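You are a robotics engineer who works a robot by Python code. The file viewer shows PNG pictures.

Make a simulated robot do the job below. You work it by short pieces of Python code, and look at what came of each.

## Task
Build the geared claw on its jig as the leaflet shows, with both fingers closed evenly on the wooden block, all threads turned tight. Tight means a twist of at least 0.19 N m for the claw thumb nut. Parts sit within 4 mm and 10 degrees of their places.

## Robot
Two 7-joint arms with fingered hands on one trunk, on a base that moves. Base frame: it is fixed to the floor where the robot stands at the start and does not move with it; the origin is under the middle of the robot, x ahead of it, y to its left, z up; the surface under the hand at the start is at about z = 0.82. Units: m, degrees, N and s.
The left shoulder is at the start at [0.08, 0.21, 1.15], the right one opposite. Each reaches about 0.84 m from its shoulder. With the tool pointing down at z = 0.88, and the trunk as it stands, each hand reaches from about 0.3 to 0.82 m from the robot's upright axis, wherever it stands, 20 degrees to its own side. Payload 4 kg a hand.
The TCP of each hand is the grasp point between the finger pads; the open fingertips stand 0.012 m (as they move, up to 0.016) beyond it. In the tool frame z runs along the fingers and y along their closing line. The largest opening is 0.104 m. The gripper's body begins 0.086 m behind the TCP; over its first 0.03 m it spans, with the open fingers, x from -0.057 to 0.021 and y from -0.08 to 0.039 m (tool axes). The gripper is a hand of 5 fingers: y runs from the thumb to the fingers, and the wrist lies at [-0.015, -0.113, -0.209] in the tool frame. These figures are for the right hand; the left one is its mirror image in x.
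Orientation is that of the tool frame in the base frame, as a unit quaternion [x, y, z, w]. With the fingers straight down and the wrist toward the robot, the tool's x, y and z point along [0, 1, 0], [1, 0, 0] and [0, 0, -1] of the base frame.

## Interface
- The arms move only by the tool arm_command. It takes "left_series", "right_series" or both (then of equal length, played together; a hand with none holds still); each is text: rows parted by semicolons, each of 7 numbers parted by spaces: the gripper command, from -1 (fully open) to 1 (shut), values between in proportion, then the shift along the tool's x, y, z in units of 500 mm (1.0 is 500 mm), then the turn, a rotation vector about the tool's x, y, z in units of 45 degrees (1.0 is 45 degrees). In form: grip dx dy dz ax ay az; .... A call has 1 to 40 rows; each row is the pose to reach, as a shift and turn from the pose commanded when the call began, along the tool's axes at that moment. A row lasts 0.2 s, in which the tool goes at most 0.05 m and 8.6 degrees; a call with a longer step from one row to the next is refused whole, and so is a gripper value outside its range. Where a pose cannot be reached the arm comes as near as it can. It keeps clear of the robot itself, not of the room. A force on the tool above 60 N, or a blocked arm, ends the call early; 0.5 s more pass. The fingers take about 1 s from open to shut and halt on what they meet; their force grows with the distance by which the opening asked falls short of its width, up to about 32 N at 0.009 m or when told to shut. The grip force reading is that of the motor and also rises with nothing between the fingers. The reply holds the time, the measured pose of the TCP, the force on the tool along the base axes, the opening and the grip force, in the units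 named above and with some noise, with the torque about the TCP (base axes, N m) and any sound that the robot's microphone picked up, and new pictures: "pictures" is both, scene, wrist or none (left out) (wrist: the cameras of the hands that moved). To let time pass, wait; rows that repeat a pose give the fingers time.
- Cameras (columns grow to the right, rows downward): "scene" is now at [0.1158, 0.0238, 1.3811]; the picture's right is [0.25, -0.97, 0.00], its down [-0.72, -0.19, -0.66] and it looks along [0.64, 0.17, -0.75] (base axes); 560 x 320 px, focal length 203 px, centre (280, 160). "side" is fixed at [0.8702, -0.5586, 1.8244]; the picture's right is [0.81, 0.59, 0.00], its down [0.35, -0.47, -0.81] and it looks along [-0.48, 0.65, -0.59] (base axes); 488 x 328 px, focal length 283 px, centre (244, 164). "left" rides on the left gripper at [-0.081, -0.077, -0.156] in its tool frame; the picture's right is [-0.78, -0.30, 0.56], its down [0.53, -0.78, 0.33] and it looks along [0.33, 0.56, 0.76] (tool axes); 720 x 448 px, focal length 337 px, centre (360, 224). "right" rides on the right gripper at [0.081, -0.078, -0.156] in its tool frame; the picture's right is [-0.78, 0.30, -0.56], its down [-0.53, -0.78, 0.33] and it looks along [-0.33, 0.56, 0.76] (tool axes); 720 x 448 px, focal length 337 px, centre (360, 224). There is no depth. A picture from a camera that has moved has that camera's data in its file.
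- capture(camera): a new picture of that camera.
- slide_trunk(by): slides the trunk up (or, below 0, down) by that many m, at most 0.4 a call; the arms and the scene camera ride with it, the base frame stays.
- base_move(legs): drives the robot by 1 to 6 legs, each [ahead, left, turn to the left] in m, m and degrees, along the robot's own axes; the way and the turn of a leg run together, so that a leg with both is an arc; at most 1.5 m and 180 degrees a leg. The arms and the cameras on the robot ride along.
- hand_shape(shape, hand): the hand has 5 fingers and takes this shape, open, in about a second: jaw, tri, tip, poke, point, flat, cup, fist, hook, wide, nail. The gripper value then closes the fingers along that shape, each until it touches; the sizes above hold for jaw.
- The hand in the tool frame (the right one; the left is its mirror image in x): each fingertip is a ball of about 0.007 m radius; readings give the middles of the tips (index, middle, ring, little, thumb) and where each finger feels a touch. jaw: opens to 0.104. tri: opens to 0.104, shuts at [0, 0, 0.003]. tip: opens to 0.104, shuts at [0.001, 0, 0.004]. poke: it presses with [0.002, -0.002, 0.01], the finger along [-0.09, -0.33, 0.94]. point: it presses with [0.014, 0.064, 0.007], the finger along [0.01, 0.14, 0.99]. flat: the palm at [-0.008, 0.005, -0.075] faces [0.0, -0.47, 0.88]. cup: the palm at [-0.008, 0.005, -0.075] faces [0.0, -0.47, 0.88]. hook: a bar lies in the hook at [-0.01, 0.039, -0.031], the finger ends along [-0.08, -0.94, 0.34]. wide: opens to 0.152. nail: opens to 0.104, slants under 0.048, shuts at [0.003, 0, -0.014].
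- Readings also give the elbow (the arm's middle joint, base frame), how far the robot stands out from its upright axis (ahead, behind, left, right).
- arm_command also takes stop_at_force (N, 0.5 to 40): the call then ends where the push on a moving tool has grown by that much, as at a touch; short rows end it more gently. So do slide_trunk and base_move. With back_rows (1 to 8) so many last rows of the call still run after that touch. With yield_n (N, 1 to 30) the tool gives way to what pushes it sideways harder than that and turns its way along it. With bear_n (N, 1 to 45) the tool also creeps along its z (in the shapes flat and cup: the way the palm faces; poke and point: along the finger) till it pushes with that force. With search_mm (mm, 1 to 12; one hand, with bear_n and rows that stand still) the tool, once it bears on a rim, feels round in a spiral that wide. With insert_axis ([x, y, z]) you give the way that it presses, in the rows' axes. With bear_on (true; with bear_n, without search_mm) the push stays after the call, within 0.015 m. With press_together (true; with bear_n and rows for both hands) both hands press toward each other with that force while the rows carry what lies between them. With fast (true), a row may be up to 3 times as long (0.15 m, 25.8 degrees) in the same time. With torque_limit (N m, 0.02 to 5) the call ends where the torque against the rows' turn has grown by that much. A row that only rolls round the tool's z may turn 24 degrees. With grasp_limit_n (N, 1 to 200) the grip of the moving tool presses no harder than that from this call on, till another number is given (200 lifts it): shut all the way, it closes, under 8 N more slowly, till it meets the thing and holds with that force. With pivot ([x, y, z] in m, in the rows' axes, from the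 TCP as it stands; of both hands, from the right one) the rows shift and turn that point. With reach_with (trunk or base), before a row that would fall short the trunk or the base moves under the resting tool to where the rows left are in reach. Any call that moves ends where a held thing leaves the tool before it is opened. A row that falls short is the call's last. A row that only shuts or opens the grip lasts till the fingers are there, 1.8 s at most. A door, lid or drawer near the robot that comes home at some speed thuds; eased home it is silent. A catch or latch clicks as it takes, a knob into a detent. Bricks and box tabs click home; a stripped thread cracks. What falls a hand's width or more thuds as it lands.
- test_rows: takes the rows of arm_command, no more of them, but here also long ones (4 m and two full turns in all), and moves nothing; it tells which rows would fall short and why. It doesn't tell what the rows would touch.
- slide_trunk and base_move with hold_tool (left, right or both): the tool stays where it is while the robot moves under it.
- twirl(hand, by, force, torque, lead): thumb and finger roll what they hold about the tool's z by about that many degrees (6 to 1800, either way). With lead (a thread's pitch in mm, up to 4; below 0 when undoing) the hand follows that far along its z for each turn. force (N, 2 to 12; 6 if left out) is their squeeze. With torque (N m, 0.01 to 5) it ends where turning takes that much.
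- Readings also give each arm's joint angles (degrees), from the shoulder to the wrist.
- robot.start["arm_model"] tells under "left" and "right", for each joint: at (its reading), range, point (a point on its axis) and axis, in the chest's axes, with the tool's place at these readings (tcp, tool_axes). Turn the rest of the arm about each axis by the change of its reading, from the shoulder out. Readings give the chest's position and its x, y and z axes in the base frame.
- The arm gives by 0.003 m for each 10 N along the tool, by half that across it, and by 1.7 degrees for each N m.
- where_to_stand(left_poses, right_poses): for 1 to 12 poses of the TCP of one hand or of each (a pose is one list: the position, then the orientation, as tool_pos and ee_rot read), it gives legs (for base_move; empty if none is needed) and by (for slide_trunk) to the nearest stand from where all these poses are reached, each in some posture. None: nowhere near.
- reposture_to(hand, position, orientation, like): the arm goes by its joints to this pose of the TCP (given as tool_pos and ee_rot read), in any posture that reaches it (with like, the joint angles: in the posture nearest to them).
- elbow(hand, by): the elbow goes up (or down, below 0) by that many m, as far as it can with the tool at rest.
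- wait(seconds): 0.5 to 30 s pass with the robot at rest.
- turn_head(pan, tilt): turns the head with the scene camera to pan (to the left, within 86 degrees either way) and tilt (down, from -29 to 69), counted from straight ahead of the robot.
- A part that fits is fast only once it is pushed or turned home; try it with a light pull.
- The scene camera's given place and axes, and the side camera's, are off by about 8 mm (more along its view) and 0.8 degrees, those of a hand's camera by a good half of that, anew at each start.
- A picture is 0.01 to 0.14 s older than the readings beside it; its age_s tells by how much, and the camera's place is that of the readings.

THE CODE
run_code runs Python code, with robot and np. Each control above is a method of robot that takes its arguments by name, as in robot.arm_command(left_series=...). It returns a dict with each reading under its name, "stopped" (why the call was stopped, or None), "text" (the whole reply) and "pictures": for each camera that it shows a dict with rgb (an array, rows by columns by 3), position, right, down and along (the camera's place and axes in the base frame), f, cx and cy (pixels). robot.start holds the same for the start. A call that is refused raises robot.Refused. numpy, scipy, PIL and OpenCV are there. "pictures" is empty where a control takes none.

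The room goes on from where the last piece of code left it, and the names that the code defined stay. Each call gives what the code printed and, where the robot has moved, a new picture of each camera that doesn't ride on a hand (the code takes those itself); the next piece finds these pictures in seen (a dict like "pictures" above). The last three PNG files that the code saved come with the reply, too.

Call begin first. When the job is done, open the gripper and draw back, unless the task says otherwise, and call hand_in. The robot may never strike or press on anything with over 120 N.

Request:
begin()

```text
The code runs in /workdir/runs/start0.
clock: 0.0
left_tool_pos: [0.3867, 0.2918, 1.0808]
left_ee_rot: [0.707, 0.707, -0.001, -0.001]
left_force: [0.4, -0.1, -0.3]
left_ft_torque: [-0.02, 0.0, -0.02]
left_opening: 0.1036
left_grasp_force: 0.1
left_shape: jaw
left_fingertips: [[-0.0058, 0.0579, 0.0029], [0.0109, 0.0594, 0.0041], [0.0282, 0.0604, 0.0004], [0.0428, 0.057, -0.0186], [0.0001, -0.0595, 0.0024]]
left_joint angles: [66.2, 75.4, -37.4, 122.1, 74.1, -115.3, 35.3]
left_elbow: [0.1822, 0.4766, 1.0589]
right_tool_pos: [0.4929, -0.0166, 1.0571]
right_ee_rot: [0.707, 0.707, -0.001, 0.001]
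right_force: [0.0, 0.2, -0.6]
right_ft_torque: [-0.03, -0.01, -0.02]
right_opening: 0.1037
right_grasp_force: 0.0
right_shape: jaw
right_fingertips: [[0.0066, 0.0582, 0.0034], [-0.0116, 0.0593, 0.004], [-0.0272, 0.0594, -0.0003], [-0.0435, 0.0564, -0.0181], [-0.0003, -0.0592, 0.0026]]
right_joint angles: [-46.6, 62.6, 20.1, 97.5, -40.7, -115.4, -0.4]
right_elbow: [0.253, -0.0177, 0.9957]
trunk travel left (down, up): [-0.525, 0.315]
robot x, y, heading: [-0.0014, 0.0002, -0.1]
stands out: [0.569, 0.27, 0.555, 0.3]
chest position: [0.0019, 0.0031, 1.1486]
chest axes: [[1.0, 0.0, -0.0023], [0.0, 1.0, -0.0015], [0.0023, 0.0015, 1.0]]
head pan, tilt: [14.7, 48.4]
at 0 s; pictures: scene, side
```

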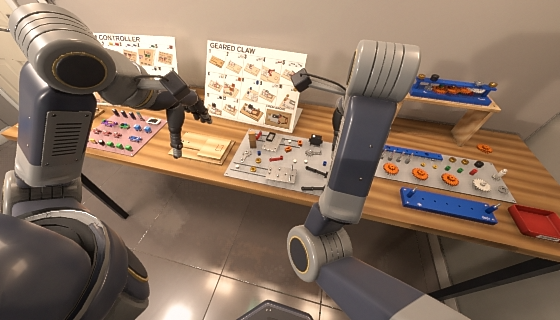

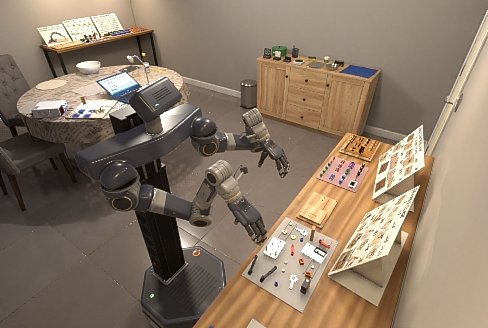

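```python
from PIL import Image
import cv2, os, json
print(os.getcwd())
print(robot.start.keys())
def save(p,name,scale=1):
    im=Image.fromarray(p['rgb'] if isinstance(p,dict) else p)
    if scale!=1: im=im.resize((int(im.width*scale),int(im.height*scale)),Image.LANCZOS)
    im.save(name)
r=robot.capture(camera='left'); print(r['text']); L=r['pictures']['left']; save(L,'l.png',1.5)
r=robot.capture(camera='right'); print(r['text']); R=r['pictures']['right']; save(R,'r.png',1.5)
r=robot.capture(camera='scene'); S=r['pictures']['scene']; save(S,'s.png',2.5)
print({k:v for k,v in L.items() if k!='rgb'})
print(robot.start['arm_model'])
```

```text
/workdir/runs/start0
dict_keys(['stopped', 'text', 'clock', 'left_tool_pos', 'left_ee_rot', 'left_force', 'left_ft_torque', 'left_opening', 'left_grasp_force', 'left_shape', 'left_fingertips', 'left_joint angles', 'left_elbow', 'right_tool_pos', 'right_ee_rot', 'right_force', 'right_ft_torque', 'right_opening', 'right_grasp_force', 'right_shape', 'right_fingertips', 'right_joint angles', 'right_elbow', 'trunk travel left (down, up)', 'robot x, y, heading', 'stands out', 'chest position', 'chest axes', 'head pan, tilt', 'pictures', 'arm_model'])
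taken
taken
{'position': array([0.3093, 0.2107, 1.2352]), 'right': array([-0.2968, -0.7769, -0.5554]), 'down': array([-0.7778,  0.5341, -0.3314]), 'along': array([ 0.554 ,  0.3336, -0.7628]), 'f': 337.4, 'cx': 360.0, 'cy': 224.0, 'age_s': 0.024}
{'left': {'at': [66.16, 75.39, -37.39, 122.09, 74.09, -115.33, 35.31], 'range': [[-107.0, 107.0], [-66.0, 124.0], [-147.0, 147.0], [2.0, 147.0], [-164.0, 164.0], [-115.0, 115.0], [-172.0, 172.0]], 'point': [[0.0772, 0.2082, 0.0706], [0.0774, 0.2083, 0.0006], [0.1126, 0.288, -0.0219], [0.1822, 0.4752, -0.0898], [0.2005, 0.4105, -0.0184], [0.2677, 0.3037, 0.1418], [0.31, 0.3038, 0.086]], 'axis': [[-0.0023, -0.0015, 1.0], [0.9147, -0.4042, 0.0015], [-0.3917, -0.8855, 0.2501], [0.6662, -0.4604, -0.5867], [-0.3297, 0.5239, -0.7854], [-0.4607, -0.8154, -0.3505], [-0.6038, -0.0016, 0.7972]], 'slides': [False, False, False, False, False, False, False], 'tcp': [0.3817, 0.2891, -0.0671], 'tool_axes': [[-0.0001, 1.0, 0.0019], [1.0, 0.0001, 0.0024], [0.0024, 0.0019, -1.0]]}, 'right': {'at': [-46.62, 62.58, 20.11, 97.5, -40.73, -115.37, -0.45], 'range': [[-107.0, 107.0], [-66.0, 124.0], [-147.0, 147.0], [2.0, 147.0], [-164.0, 164.0], [-115.0, 115.0], [-172.0, 172.0]], 'point': [[0.0772, -0.2118, 0.07], [0.0774, -0.2117, 0.0], [0.1324, -0.1536, -0.0413], [0.2497, -0.0195, -0.1542], [0.2804, -0.0333, -0.0621], [0.3744, -0.035, 0.119], [0.4167, -0.0349, 0.0632]], 'axis': [[0.0023, 0.0015, -1.0], [0.7268, -0.6869, 0.0006], [0.6107, 0.6458, -0.4581], [0.5745, -0.7596, -0.305], [0.4606, -0.0081, 0.8876], [-0.0061, -1.0, -0.0059], [0.6046, 0.001, -0.7965]], 'slides': [False, False, False, False, False, False, False], 'tcp': [0.4886, -0.0197, -0.0898], 'tool_axes': [[-0.0001, 1.0, 0.0012], [1.0, 0.0001, 0.0035], [0.0035, 0.0012, -1.0]]}}
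at 0 s; pictures: l.png, r.png, s.png
```

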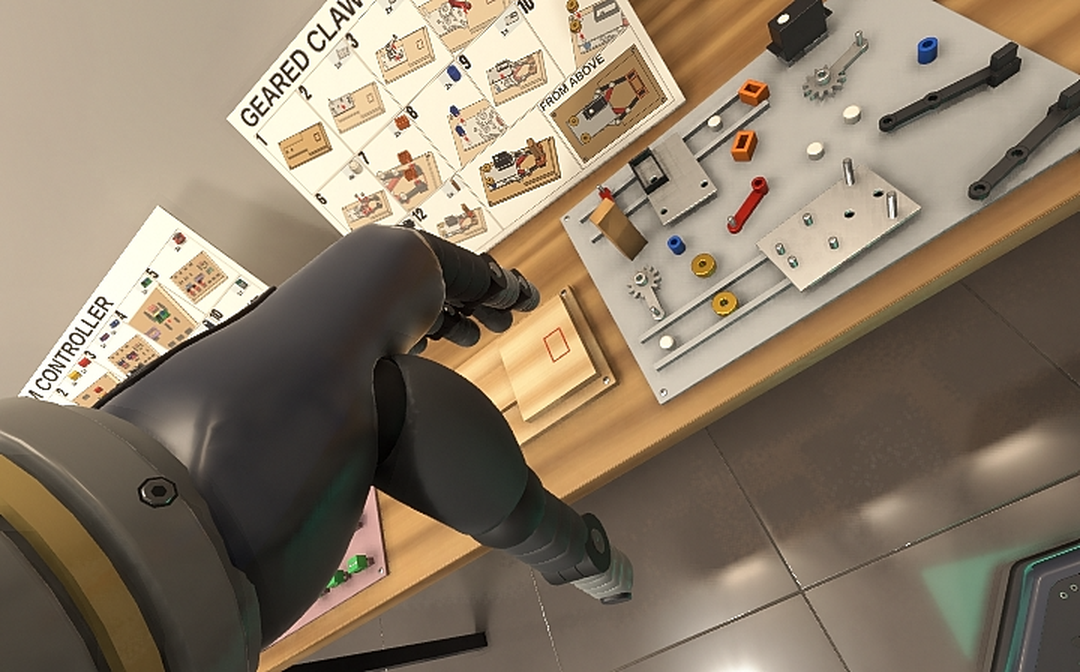

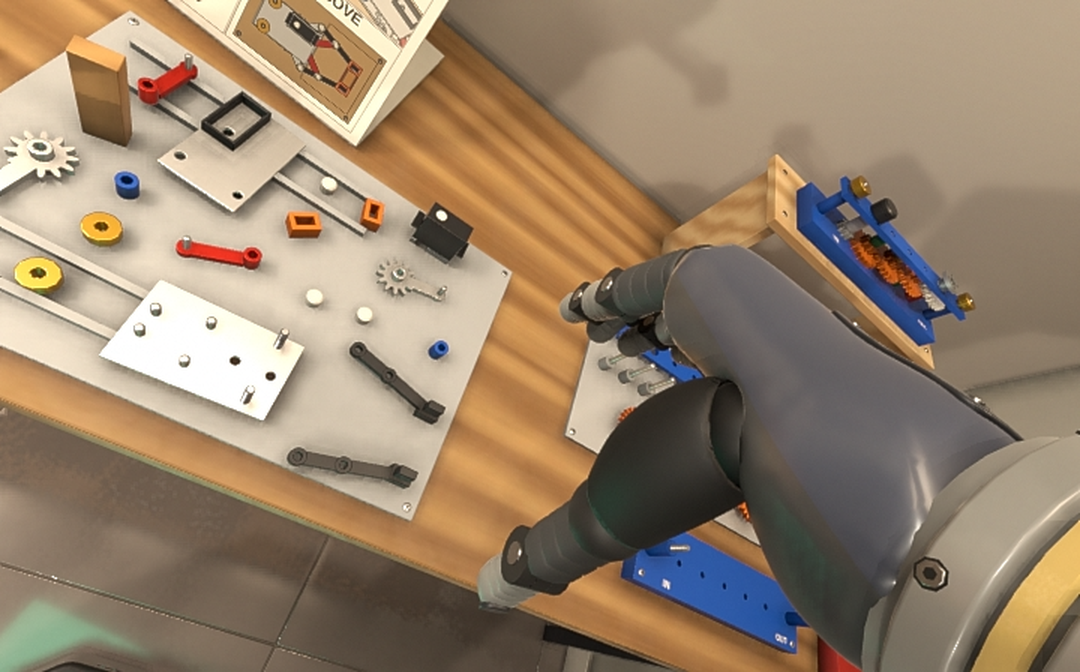

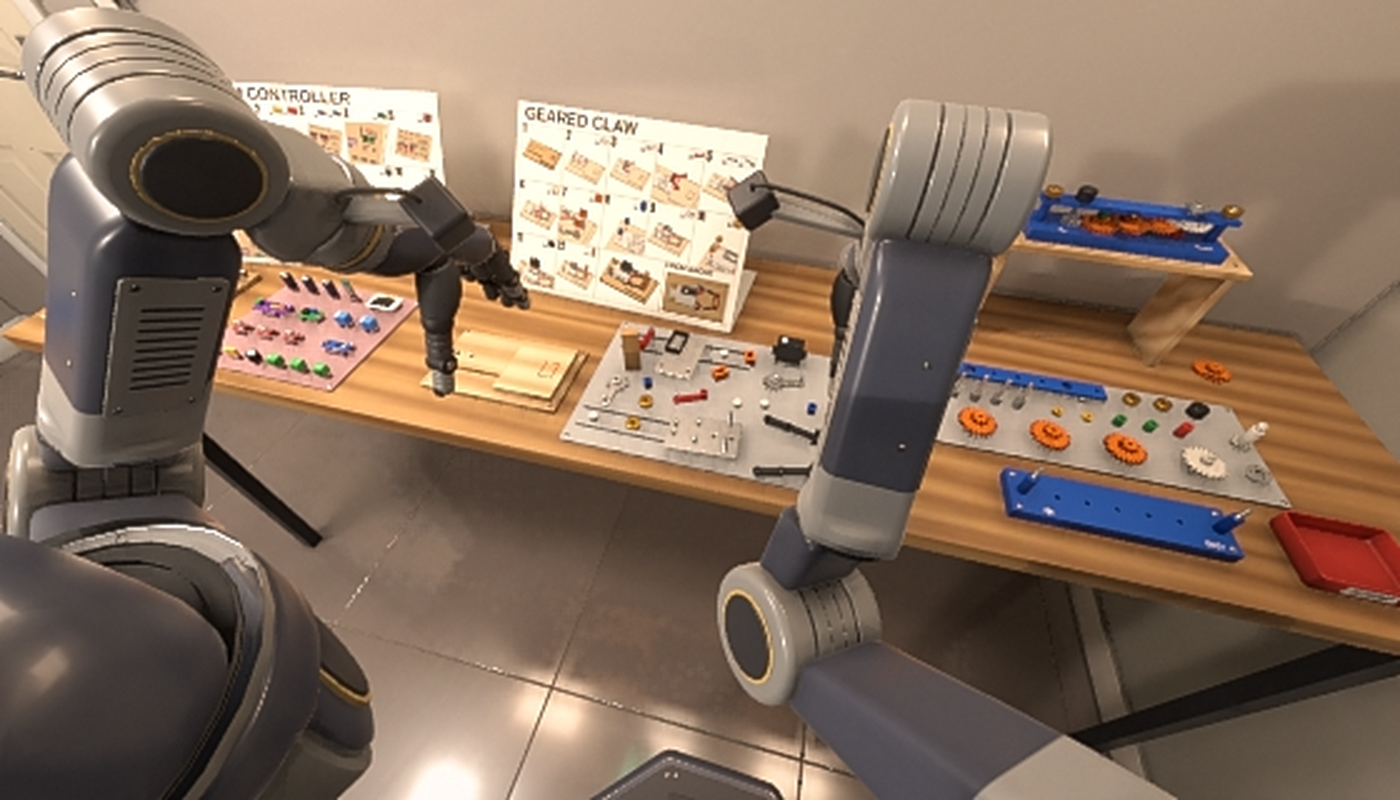

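```python
from scipy.spatial.transform import Rotation as Rot
import time, pickle
STATE={}
def upd(r):
    for k,v in r.items():
        if k not in('pictures','text'): STATE[k]=v
    return r
upd(robot.start)
def ray(p,u,v):
    d=np.array(p['along'])+np.array(p['right'])*(u-p['cx'])/p['f']+np.array(p['down'])*(v-p['cy'])/p['f']
    return np.array(p['position']),d/np.linalg.norm(d)
def onz(p,u,v,z):
    o,d=ray(p,u,v); return o+d*(z-o[2])/d[2]
def proj(p,X):
    d=np.array(X)-np.array(p['position']); z=d@p['along']
    return np.array([p['cx']+p['f']*(d@p['right'])/z,p['cy']+p['f']*(d@p['down'])/z]).T
def tri(obs):
    A=np.zeros((3,3));b=np.zeros(3)
    for p,u,v in obs:
        o,d=ray(p,u,v);M=np.eye(3)-np.outer(d,d);A+=M;b+=M@o
    X=np.linalg.solve(A,b)
    return X,[np.round(proj(p,X)-[u,v],1) for p,u,v in obs]
np.set_printoptions(precision=4,suppress=True,linewidth=160)
# leaflet corners
print('TL',tri([(L,228/1.5,120/1.5),(S,518/2.5,100/2.5)]))
print('BR',tri([(L,685/1.5,101/1.5),(S,731/2.5,331/2.5),(R,355/1.5,144/1.5)]))
print('tray far left',tri([(L,562/1.5,213/1.5),(S,624/2.5,323/2.5),(R,132/1.5,11/1.5)]))
print('tray near left',tri([(L,662/1.5,403/1.5),(S,559/2.5,439/2.5)]))
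print('tray far right',onz(R,511/1.5,270/1.5,0.82),'near right',onz(R,411/1.5,519/1.5,0.82))
print('jig',onz(S,421/2.5,385/2.5,0.82),onz(S,554/2.5,412/2.5,0.82),onz(S,589/2.5,352/2.5,0.82))
print('TR', ray(S,768/2.5,135/2.5))
```

```text
TL (array([1.0011, 0.5905, 1.0556]), [array([-1. ,  0.2]), array([0.4, 0.3])])
BR (array([0.7655, 0.1368, 0.8148]), [array([-1.1, -0.1]), array([ 0.6, -0.2]), array([-1.9,  1.1])])
tray far left (array([0.7314, 0.3124, 0.8246]), [array([-0.9,  1.9]), array([ 1.3, -0.6]), array([-2.9,  0.3])])
tray near left (array([0.4624, 0.3028, 0.8468]), [array([-0.5,  3.6]), array([ 1.1, -0.8])])
tray far right [ 0.7526 -0.0525  0.82  ] near right [ 0.4927 -0.0642  0.82  ]
jig [0.5166 0.5655 0.82  ] [0.5188 0.3473 0.82  ] [0.6491 0.3481 0.82  ]
TR (array([0.1158, 0.0238, 1.3811]), array([ 0.9269,  0.121 , -0.3553]))
at 0 s; pictures: none, as the robot has not moved
```

```python
lib=r'''
def pose(h):
    return np.array(STATE[h+'_tool_pos'],float),Rot.from_quat(STATE[h+'_ee_rot'])
R0=Rot.from_matrix(np.array([[0,1,0],[1,0,0],[0,0,-1.]]).T)
def Rdown(yaw=0):
    return Rot.from_euler('z',yaw,degrees=True)*R0
GRIP={'left':-1.0,'right':-1.0}
def fmt(rows): return '; '.join(' '.join('%.5f'%x for x in r) for r in rows)
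def mkrows(h,wps,grip=None,step=0.04,astep=7.5,start=None):
    """wps: list of (pos,Rot) in the base frame"""
    p0,r0=start if start is not None else pose(h)
    g=GRIP[h] if grip is None else grip
    rows=[];pp,rp=p0,r0
    for p,r in wps:
        p=np.array(p,float) if p is not None else pp
        r=r if r is not None else rp
        dr=(rp.inv()*r).as_rotvec()
        n=max(1,int(np.ceil(max(np.linalg.norm(p-pp)/step,np.degrees(np.linalg.norm(dr))/astep)-1e-9)))
        for i in range(1,n+1):
            pi=pp+(p-pp)*i/n; ri=rp*Rot.from_rotvec(dr*i/n)
            rows.append([g,*(r0.inv().apply(pi-p0)/0.5),*(np.degrees((r0.inv()*ri).as_rotvec())/45)])
        pp,rp=p,r
    return rows
def brief(h,r=None):
    p,q=pose(h)
    m=q.as_matrix()
    yaw=np.degrees(np.arctan2(m[1,1],m[0,1]))
    s='%s t=%.0f p=%s yaw=%.1f z=%s F=%s T=%s op=%.4f gf=%.1f'%(h[0].upper(),STATE['clock'],np.round(p,4),yaw,np.round(m[:,2],3),STATE[h+'_force'],STATE[h+'_ft_torque'],STATE[h+'_opening'],STATE[h+'_grasp_force'])
    if r is not None and r.get('stopped'): s+=' STOP: '+str(r['stopped'])
    print(s)
def cmd(h,rows,quiet=False,**kw):
    r=upd(robot.arm_command(**{h+'_series':fmt(rows)},**kw))
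    GRIP[h]=rows[-1][0]
    if not quiet: brief(h,r)
    return r
def test(h,wps):
    rows=mkrows(h,wps,step=0.1,astep=20)
    r=robot.test_rows(**{h+'_series':fmt(rows)}); return r['text']
def move(h,p=None,r=None,grip=None,step=0.04,astep=7.5,via=(),quiet=False,**kw):
    rows=mkrows(h,list(via)+[(p,r)],grip,step,astep)
    assert len(rows)<=40,len(rows)
    return cmd(h,rows,quiet,**kw)
CAM={'left':(np.array([-0.081,-0.077,-0.156]),np.array([[-0.78,-0.30,0.56],[0.53,-0.78,0.33],[0.33,0.56,0.76]]).T),
     'right':(np.array([0.081,-0.078,-0.156]),np.array([[-0.78,0.30,-0.56],[-0.53,-0.78,0.33],[-0.33,0.56,0.76]]).T)}
PICS={}
def cap(c,name=None,scale=1.5):
    r=robot.capture(camera=c); p=dict(r['pictures'][c])
    for k in('position','right','down','along'): p[k]=np.array(p[k],float)
    if c in CAM:
        p['tp'],p['tr']=pose(c)
    p['cam']=c
    if name:
        PICS[name]=p
        if scale: save(p,name+'.png',scale)
    return p
def crop(p,u0,v0,u1,v1,name,scale=4,grid=0):
    a=p['rgb'] if isinstance(p,dict) else p
    im=np.array(Image.fromarray(a[v0:v1,u0:u1]).resize((int((u1-u0)*scale),int((v1-v0)*scale)),Image.BICUBIC))
    if grid:
        for u in range((u0//grid+1)*grid,u1,grid):
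            x=int((u-u0+0.5)*scale); cv2.line(im,(x,0),(x,8),(0,255,0),1); cv2.putText(im,str(u),(x-12,20),0,0.4,(0,255,0),1)
        for v in range((v0//grid+1)*grid,v1,grid):
            y=int((v-v0+0.5)*scale); cv2.line(im,(0,y),(8,y),(0,255,0),1); cv2.putText(im,str(v),(10,y+4),0,0.4,(0,255,0),1)
    Image.fromarray(im).save(name)
'''
exec(lib)
print(robot.capture(camera='left').keys())
for h,P in(('left',L),('right',R)):
    p,q=pose(h)
    print(q.inv().apply(P['position']-p), q.inv().apply(np.array([P['right'],P['down'],P['along']])))
for yaw in (0,):
  for pitch in (20,30):
    r=Rot.from_euler('z',-25,degrees=True)*Rot.from_euler('y',-pitch,degrees=True)*R0
    print(r.apply(CAM['left'][1].T), r.apply(CAM['left'][0]))
    print(test('left',[((0.66,0.36,1.0),r)]))
```

```text
dict_keys(['stopped', 'text', 'taken', 'pictures'])
[-0.0811 -0.0778 -0.1542] [[-0.7769 -0.2952  0.5562]
 [ 0.5341 -0.7769  0.3336]
 [ 0.3336  0.5562  0.7612]]
[ 0.0799 -0.0768 -0.1578] [[-0.7765  0.2972 -0.5557]
 [-0.5351 -0.7767  0.3323]
 [-0.3329  0.5552  0.7621]]
[[-0.4116 -0.6687 -0.6288]
 [-0.338   0.7424 -0.5769]
 [ 0.852  -0.0332 -0.5226]] [-0.1482 -0.0203  0.1203]
every row is in reach
left fingertips at the last pose, as now bent (base frame): [[0.707, 0.331, 1.018], [0.715, 0.345, 1.017], [0.722, 0.361, 1.021], [0.72, 0.379, 1.038], [0.609, 0.383, 0.978]]
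[[-0.3113 -0.7155 -0.635 ]
 [-0.2387  0.6961 -0.6758]
 [ 0.9234 -0.0665 -0.3782]] [-0.1654 -0.0123  0.0966]
every row is in reach
left fingertips at the last pose, as now bent (base frame): [[0.703, 0.332, 1.027], [0.712, 0.347, 1.027], [0.718, 0.363, 1.031], [0.713, 0.382, 1.046], [0.613, 0.381, 0.969]]
at 0 s; pictures: scene, side
```

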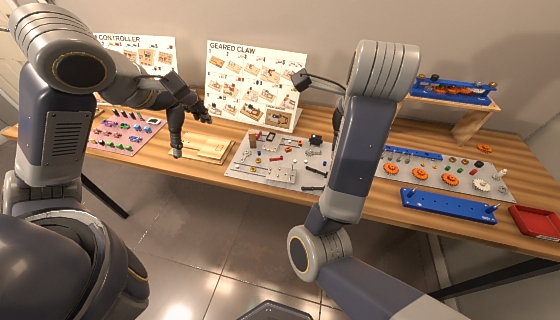

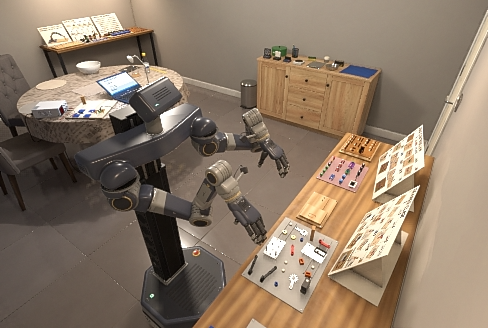

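```python
r=Rot.from_euler('z',-15,degrees=True)*Rot.from_euler('y',-25,degrees=True)*R0
move('left',(0.68,0.43,1.0),r)
p=cap('left','a1',2)
```

```text
L t=3 p=[0.6807 0.4273 1.001 ] yaw=-14.8 z=[ 0.407 -0.11  -0.907] F=[1.0, 0.5, 0.8] T=[0.01, -0.02, 0.0] op=0.1036 gf=0.1
at 3 s; pictures: scene, side, a1.png
```

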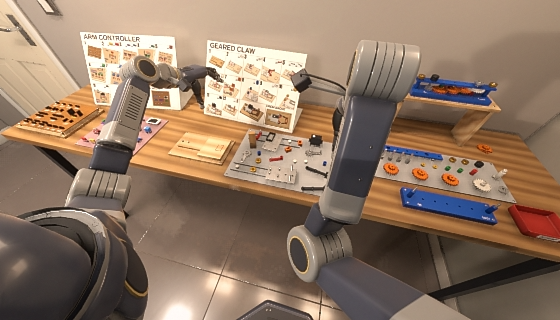

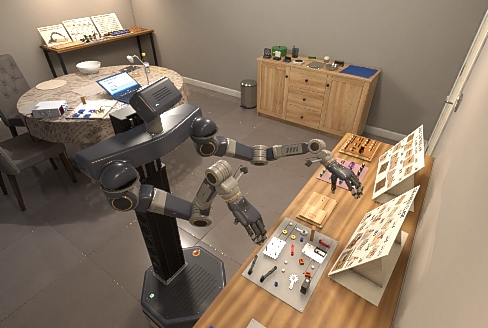

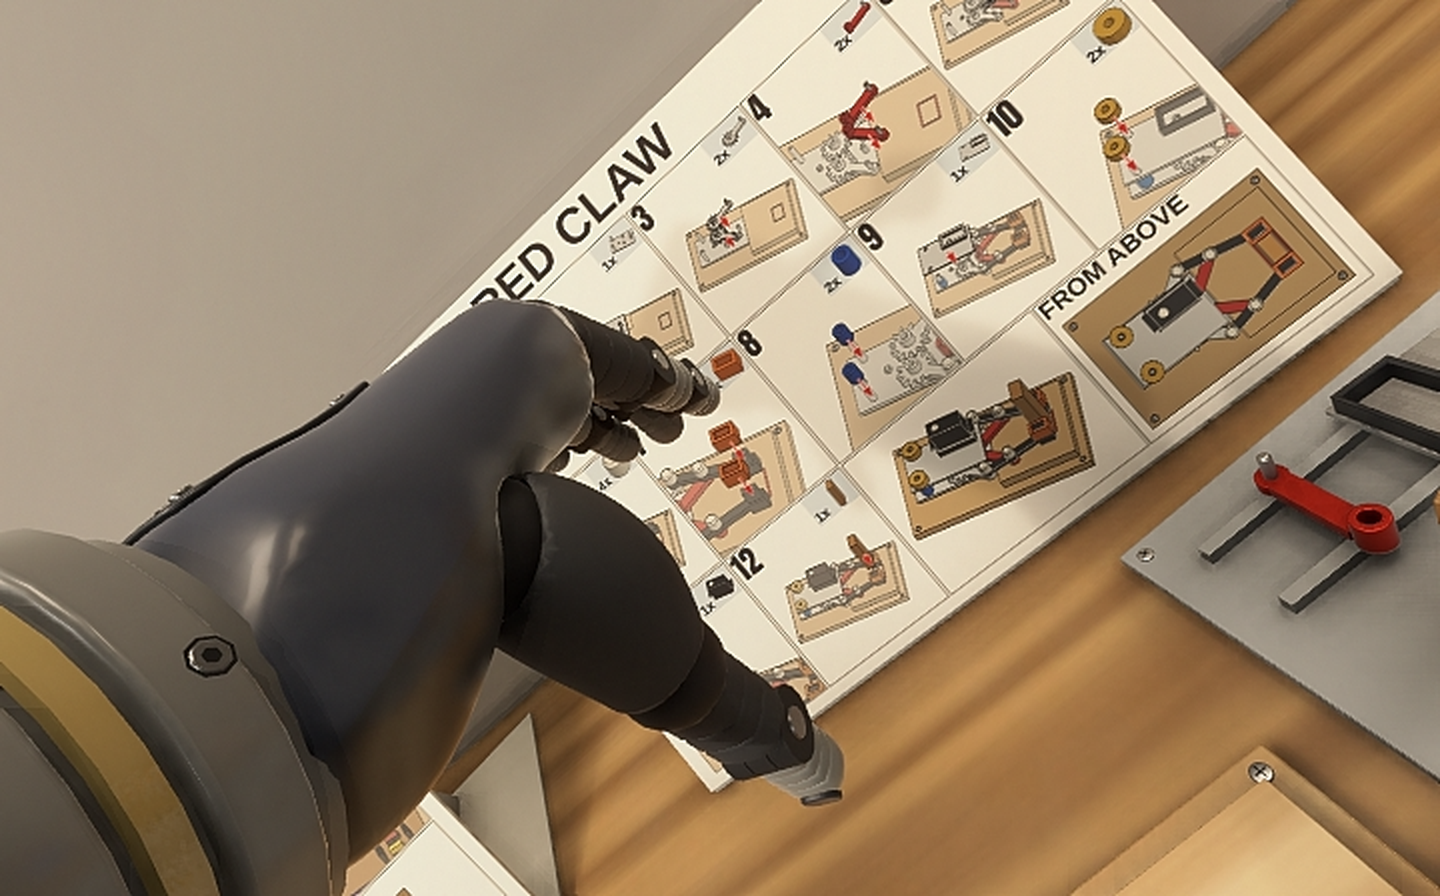

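```python
A=PICS['a1']
print('BR',tri([(L,685/1.5,101/1.5),(A,1402/2,270/2),(R,355/1.5,144/1.5)]))
print('BL',onz(A,712/2,791/2,0.822))
print('3',tri([(L,353/1.5,44/1.5),(A,642/2,217/2),(S,614/2.5,142/2.5)]))
print('8',tri([(L,413/1.5,110/1.5),(A,750/2,342/2),(S,609/2.5,202/2.5)]))
print('9',tri([(L,466/1.5,63/1.5),(A,871/2,236/2)]))
print('12',tri([(L,420/1.5,214/1.5),(A,746/2,563/2)]))
print('trayFL',tri([(L,562/1.5,213/1.5),(A,1122/2,556/2),(R,132/1.5,11/1.5)]))
move('left',(0.68,0.53,1.0),None)
p=cap('left','a2',2)
```

```text
BR (array([0.7606, 0.1349, 0.8227]), [array([-0.3, -2.7]), array([1.1, 2.9]), array([-0.9,  0.5])])
BL [0.7818 0.5538 0.822 ]
3 (array([0.8962, 0.3732, 1.0466]), [array([-1.5, -3.4]), array([3. , 2.5]), array([-0.7,  0.1])])
8 (array([0.8551, 0.3737, 0.9705]), [array([-0.9, -0.2]), array([3.5, 2.1]), array([-0.1, -0.8])])
9 (array([0.8487, 0.2954, 0.9724]), [array([-1.8, -1.7]), array([2.8, 2.3])])
12 (array([0.8261, 0.4569, 0.888 ]), [array([-0.9, -1.5]), array([1.4, 2.5])])
trayFL (array([0.7389, 0.3129, 0.82  ]), [array([-1.1,  0.7]), array([1.7, 0.1]), array([1.7, 0.6])])
L t=5 p=[0.6807 0.5335 0.9983] yaw=-14.7 z=[ 0.409 -0.109 -0.906] F=[0.7, -0.8, -0.6] T=[0.0, -0.02, -0.03] op=0.1036 gf=0.0
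at 5 s; pictures: scene, side, a2.png
```

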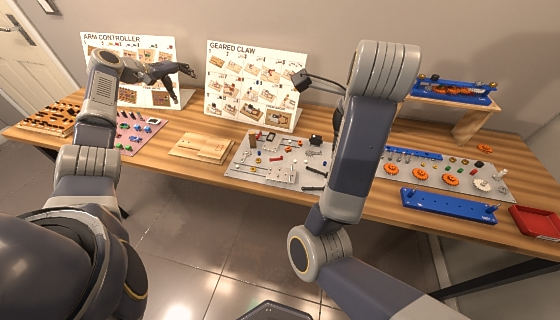

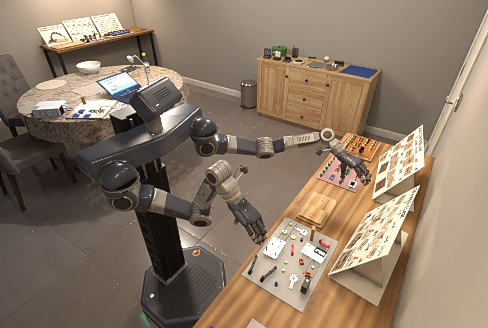

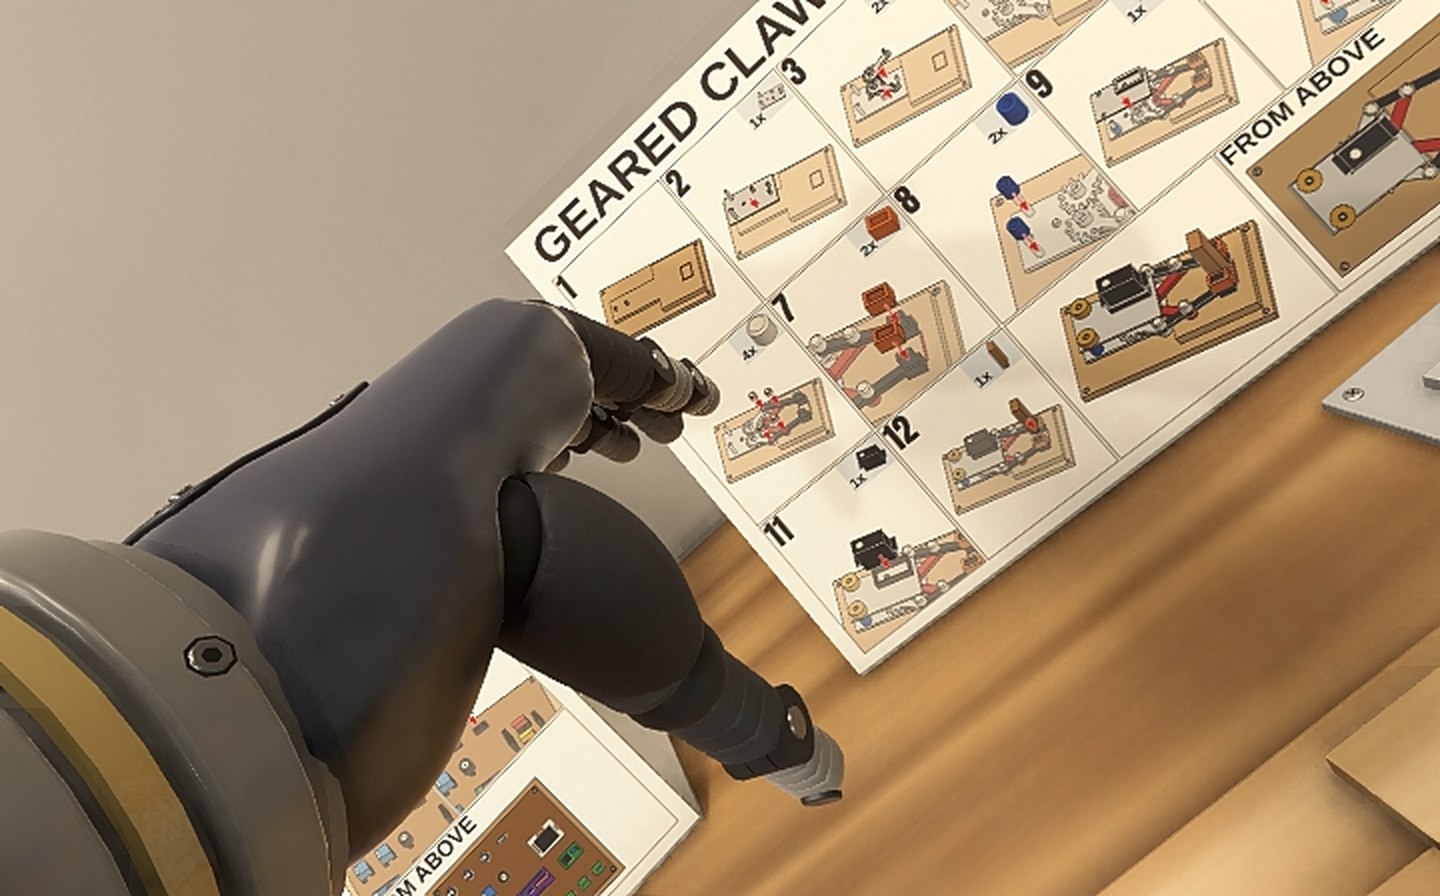

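```python
move('left',(0.55,0.36,1.05),None)
r=upd(robot.base_move(legs=[[0.05,0.25,0]])); print(r['text'])
```

```text
L t=6 p=[0.5455 0.3591 1.0493] yaw=-14.7 z=[ 0.408 -0.11  -0.906] F=[0.6, 0.3, -1.2] T=[0.01, 0.03, 0.01] op=0.1036 gf=0.0
clock: 9.0
left_tool_pos: [0.6014, 0.6075, 1.0489]
left_ee_rot: [0.775, 0.594, 0.131, 0.173]
left_force: [0.0, 0.5, -0.6]
left_ft_torque: [0.0, -0.02, 0.0]
left_opening: 0.1036
left_grasp_force: 0.1
left_shape: jaw
left_fingertips: [[-0.0058, 0.0579, 0.0029], [0.0109, 0.0594, 0.0041], [0.0282, 0.0604, 0.0004], [0.0428, 0.057, -0.0186], [0.0001, -0.0595, 0.0024]]
left_joint angles: [69.9, 58.2, -45.2, 100.0, 66.6, -71.6, -9.3]
left_elbow: [0.2073, 0.6977, 0.9791]
right_tool_pos: [0.5427, 0.2313, 1.0584]
right_ee_rot: [0.709, 0.705, -0.002, 0.001]
right_force: [0.2, -0.3, -0.2]
right_ft_torque: [-0.01, 0.01, -0.01]
right_opening: 0.1037
right_grasp_force: 0.0
right_shape: jaw
right_fingertips: [[0.0066, 0.0582, 0.0034], [-0.0116, 0.0593, 0.004], [-0.0272, 0.0594, -0.0003], [-0.0435, 0.0564, -0.0181], [-0.0003, -0.0592, 0.0026]]
right_joint angles: [-46.6, 62.7, 20.0, 97.5, -40.8, -115.5, -0.5]
right_elbow: [0.2994, 0.2331, 0.9933]
trunk travel left (down, up): [-0.525, 0.315]
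robot x, y, heading: [0.0486, 0.2506, -0.2]
stands out: [0.616, 0.27, 0.515, 0.3]
chest position: [0.0532, 0.2532, 1.1495]
chest axes: [[1.0, -0.0071, -0.0024], [0.0071, 1.0, -0.0015], [0.0024, 0.0015, 1.0]]
head pan, tilt: [14.7, 48.4]
at 9 s; pictures: scene, side
```

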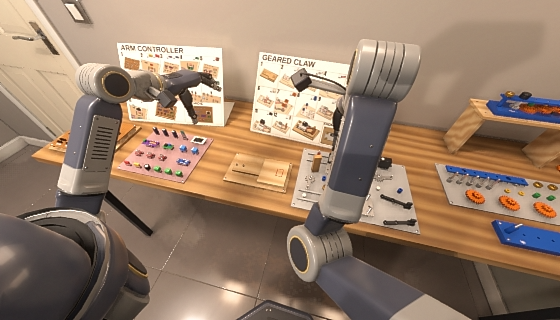

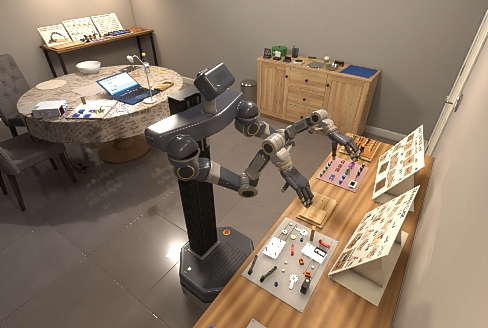

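```python
A2=PICS['a2']
sift=cv2.SIFT_create()
def match(P,Q,ratio=0.7):
    g1=cv2.resize(cv2.cvtColor(P['rgb'],cv2.COLOR_RGB2GRAY),None,fx=2,fy=2,interpolation=cv2.INTER_CUBIC);g2=cv2.resize(cv2.cvtColor(Q['rgb'],cv2.COLOR_RGB2GRAY),None,fx=2,fy=2,interpolation=cv2.INTER_CUBIC)
    k1,d1=sift.detectAndCompute(g1,None);k2,d2=sift.detectAndCompute(g2,None)
    ms=cv2.BFMatcher().knnMatch(d1,d2,k=2)
    return np.array([[*k1[m.queryIdx].pt,*k2[m.trainIdx].pt] for m,n in ms if m.distance<ratio*n.distance])/2
M=match(A,A2)
X=np.array([tri([(A,*m[:2]),(A2,*m[2:])])[0] for m in M if np.linalg.norm(m[:2]-m[2:])>20])
X=X[(X[:,2]>0.84)&(X[:,0]>0.7)&(X[:,0]<1.0)&(X[:,1]<0.56)]
for it in range(5):
    c=np.linalg.lstsq(np.c_[np.ones(len(X)),X[:,1:]],X[:,0],rcond=None)[0]
    e=X[:,0]-np.c_[np.ones(len(X)),X[:,1:]]@c; X=X[np.abs(e)<2.5*e.std()]
print(len(X),c,e.std())
print(tri([(A,712/2,791/2),(A2,863/2,674/2)]))
move('right',(0.45,-0.05,1.08),None)
```

```text
743 [0.2633 0.0621 0.5832] 0.0006497644129911224
(array([0.7751, 0.5499, 0.8278]), [array([0.6, 0.9]), array([-0.7, -0.9])])
R t=11 p=[ 0.4526 -0.049   1.076 ] yaw=-0.3 z=[-0.001 -0.001 -1.   ] F=[-0.1, -0.5, 0.2] T=[-0.04, 0.02, -0.02] op=0.1036 gf=0.1
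at 11 s; pictures: scene, side
```

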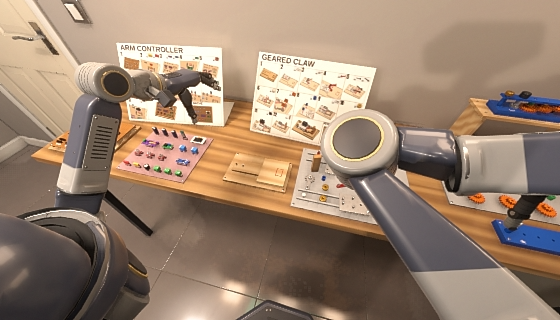

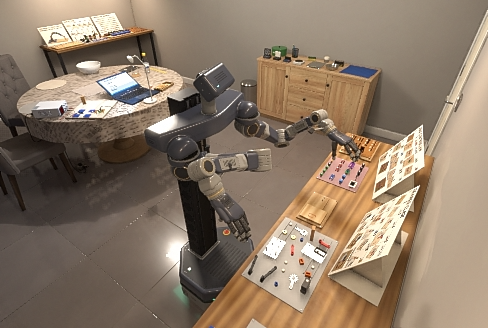

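```python
from scipy.optimize import least_squares
AM=robot.start['arm_model']
def chest():
    return np.array(STATE['chest position']),np.array(STATE['chest axes']).T
def fk(h,q,full=False):
    m=AM[h];T=np.eye(4);pts=[]
    for i in range(7):
        a=np.array(m['axis'][i]);a=a/np.linalg.norm(a);p=np.array(m['point'][i])
        Rm=Rot.from_rotvec(a*np.radians(q[i]-m['at'][i])).as_matrix()
        pts.append(T[:3,:3]@p+T[:3,3])
        Ti=np.eye(4);Ti[:3,:3]=Rm;Ti[:3,3]=p-Rm@p;T=T@Ti
    c,C=chest()
    P=c+C@(T[:3,:3]@np.array(m['tcp'])+T[:3,3]);Rm=C@T[:3,:3]@np.array(m['tool_axes']).T
    if full: return P,Rot.from_matrix(Rm),[c+C@x for x in pts]
    return P,Rot.from_matrix(Rm)
for h in('left','right'):
    print(fk(h,STATE[h+'_joint angles'])[0],pose(h)[0],STATE[h+'_joint angles'],STATE[h+'_elbow'])
def ik(h,p,r,q0=None,w=0.002,dz=0):
    rg=np.array(AM[h]['range']);mid=rg.mean(1);half=(rg[:,1]-rg[:,0])/2
    q0=np.array(STATE[h+'_joint angles'] if q0 is None else q0,float)
    p=np.array(p,float)-[0,0,dz]
    def f(q):
        P,Q=fk(h,q);return np.r_[(P-p)*10,(Q*r.inv()).as_rotvec()*2,w*10*((q-mid)/half)**3]
    s=least_squares(f,np.clip(q0,rg[:,0]+1e-3,rg[:,1]-1e-3),bounds=(rg[:,0],rg[:,1]),max_nfev=60)
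    P,Q,pts=fk(h,s.x,True)
    return s.x,np.linalg.norm(P-p),np.degrees((Q*r.inv()).magnitude()),np.min(half-np.abs(s.x-mid)),pts[3]+[0,0,dz]
nL=np.array([-1,0.0621,0.5832]);dL=0.2633/np.linalg.norm(nL);nL/=np.linalg.norm(nL)
def distL(X): return np.array(X)@nL+dL
print(distL([0.7751,0.5499,0.8278]))
upd(robot.hand_shape(shape='fist',hand='left'))
print(STATE['left_fingertips'])
for yaw,pitch in((0,25),(10,25),(0,35),(15,20)):
    r=Rot.from_euler('z',yaw,degrees=True)*Rot.from_euler('y',-pitch,degrees=True)*R0
    dt=r.inv().apply(-nL); cpos=CAM['left'][0]
    box=np.array([[x,y,z] for x in(-0.028,0.058) for y in(-0.052,0.041) for z in(-0.129,-0.012)])
    print(yaw,pitch,dt,CAM['left'][1].T@dt,((box-cpos)@dt).max())
```

```text
[0.5976 0.6055 1.0509] [0.6017 0.6071 1.0491] [69.9, 58.4, -45.1, 99.8, 66.8, -71.7, -9.3] [0.2053, 0.6979, 0.9787]
[ 0.4495 -0.0512  1.0759] [ 0.4526 -0.049   1.076 ] [-32.1, 97.6, 58.9, 119.0, -73.5, -110.2, -78.8] [0.3744, 0.2148, 1.1781]
0.004417964188942469
[[-0.0048, -0.0045, -0.0571], [0.0093, -0.0072, -0.0517], [0.0246, -0.0111, -0.0557], [0.0368, -0.0115, -0.0611], [-0.0213, 0.0226, -0.0209]]
0 25 [-0.0536  0.5692  0.8205] [ 0.3305 -0.2016  0.9246] 0.18247110936252886
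10 25 [-0.2025  0.5489  0.811 ] [ 0.4475 -0.2678  0.8569] 0.17081570145448166
0 35 [-0.0536  0.418   0.9068] [ 0.4242 -0.0552  0.9056] 0.1770761436487263
15 20 [-0.275   0.5979  0.753 ] [ 0.4568 -0.3636  0.8163] 0.1643981740875843
at 13 s; pictures: scene, side
```

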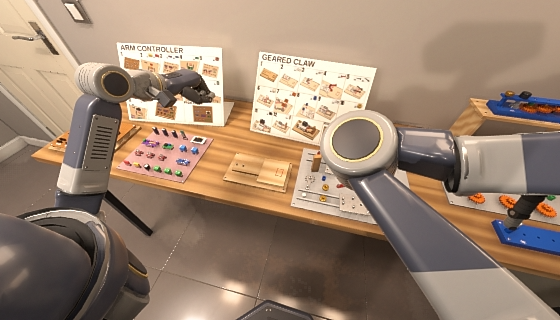

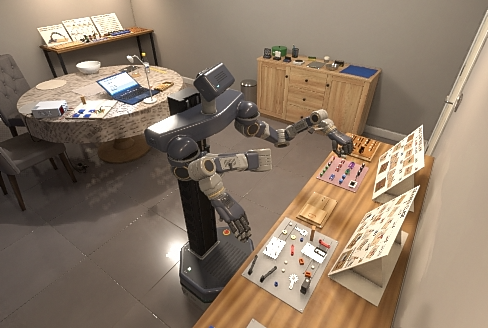

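```python
rL=Rot.from_euler('z',10,degrees=True)*Rot.from_euler('y',-25,degrees=True)*R0
def leafpose(y,z,d=0.205):
    f=np.array([0.2633+0.0621*y+0.5832*z,y,z]);return f+nL*d-rL.apply(CAM['left'][0])
eu=np.cross([0,0,1],nL);eu/=np.linalg.norm(eu);ev=np.cross(eu,nL)  # right, down
O=np.array([0.2633+0.0621*0.55+0.5832*0.825,0.55,0.825])
print(eu,ev)
def rect(P,u0,u1,v0,v1,s=5000):
    U,V=np.meshgrid(np.arange(u0,u1,1/s),np.arange(v0,v1,1/s))
    X=O+U[...,None]*eu+V[...,None]*ev
    uv=proj(P,X.reshape(-1,3)).reshape(*U.shape,2).astype(np.float32)
    return cv2.remap(P['rgb'],uv[...,0],uv[...,1],cv2.INTER_CUBIC)
for y,z in((0.47,1.0),(0.35,1.0),(0.22,1.0),(0.22,0.925),(0.35,0.925),(0.47,0.925)):
    print(leafpose(y,z),test('left',[(leafpose(y,z),rL)])[:200])
```

```text
[-0.062  -0.9981  0.    ] [-0.5021  0.0312 -0.8643]
[0.8184 0.5843 0.9943] every row is in reach
left fingertips at the last pose, as now bent (base frame): [[0.79, 0.574, 1.044], [0.787, 0.587, 1.038], [0.78, 0.602, 1.04], [0.776, 0.614, 1.045], [0.833, 0.565, 1.023]]
[0.811  0.4643 0.9943] every row is in reach
left fingertips at the last pose, as now bent (base frame): [[0.782, 0.454, 1.044], [0.779, 0.467, 1.038], [0.772, 0.482, 1.04], [0.768, 0.494, 1.045], [0.825, 0.445, 1.023]]
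[0.8029 0.3343 0.9943] every row is in reach
left fingertips at the last pose, as now bent (base frame): [[0.774, 0.324, 1.043], [0.771, 0.337, 1.038], [0.764, 0.352, 1.04], [0.76, 0.364, 1.045], [0.817, 0.315, 1.023]]
[0.7592 0.3343 0.9193] every row is in reach
left fingertips at the last pose, as now bent (base frame): [[0.73, 0.324, 0.969], [0.727, 0.338, 0.963], [0.72, 0.353, 0.965], [0.716, 0.364, 0.97], [0.773, 0.315, 0.948]]
[0.7673 0.4643 0.9193] every row is in reach
left fingertips at the last pose, as now bent (base frame): [[0.739, 0.454, 0.969], [0.736, 0.467, 0.963], [0.729, 0.482, 0.965], [0.724, 0.494, 0.97], [0.781, 0.445, 0.948]]
[0.7747 0.5843 0.9193] every row is in reach
left fingertips at the last pose, as now bent (base frame): [[0.746, 0.574, 0.969], [0.743, 0.587, 0.963], [0.736, 0.602, 0.965], [0.732, 0.614, 0.97], [0.789, 0.565, 0.948]]
at 13 s; pictures: scene, side
```

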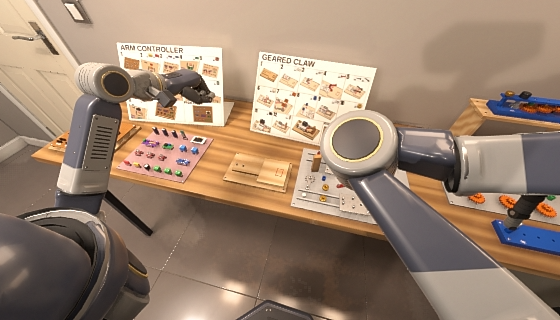

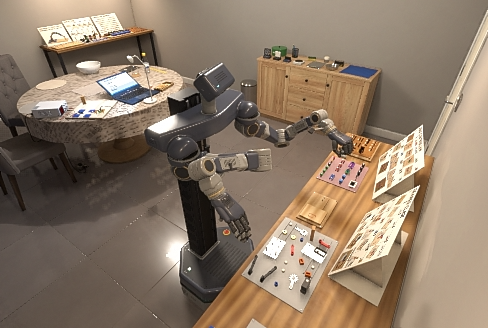

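```python
print(onz(A2,700/2,818/2,0.825), onz(seen['scene'],223,126,0.825), onz(seen['scene'],250,131,0.825))
move('left',leafpose(0.35,1.0,0.28),rL)
move('left',leafpose(0.35,1.0),rL,step=0.02,stop_at_force=4)
P=cap('left','b1',2)
Image.fromarray(rect(P,0.07,0.35,-0.30,-0.08)).save('b1r.png')
```

```text
[0.7702 0.6673 0.825 ] [0.7689 0.6792 0.825 ] [0.7667 0.5561 0.825 ]
L t=14 p=[0.7451 0.467  1.0319] yaw=10.3 z=[ 0.416  0.072 -0.906] F=[-0.2, 0.2, -0.4] T=[0.02, 0.01, 0.0] op=0.0001 gf=0.1
L t=18 p=[0.8115 0.4631 0.9928] yaw=9.5 z=[ 0.414  0.072 -0.908] F=[-0.6, -0.3, 0.2] T=[0.02, 0.0, -0.02] op=0.0001 gf=0.0
at 18 s; pictures: scene, side, b1.png, b1r.png
```

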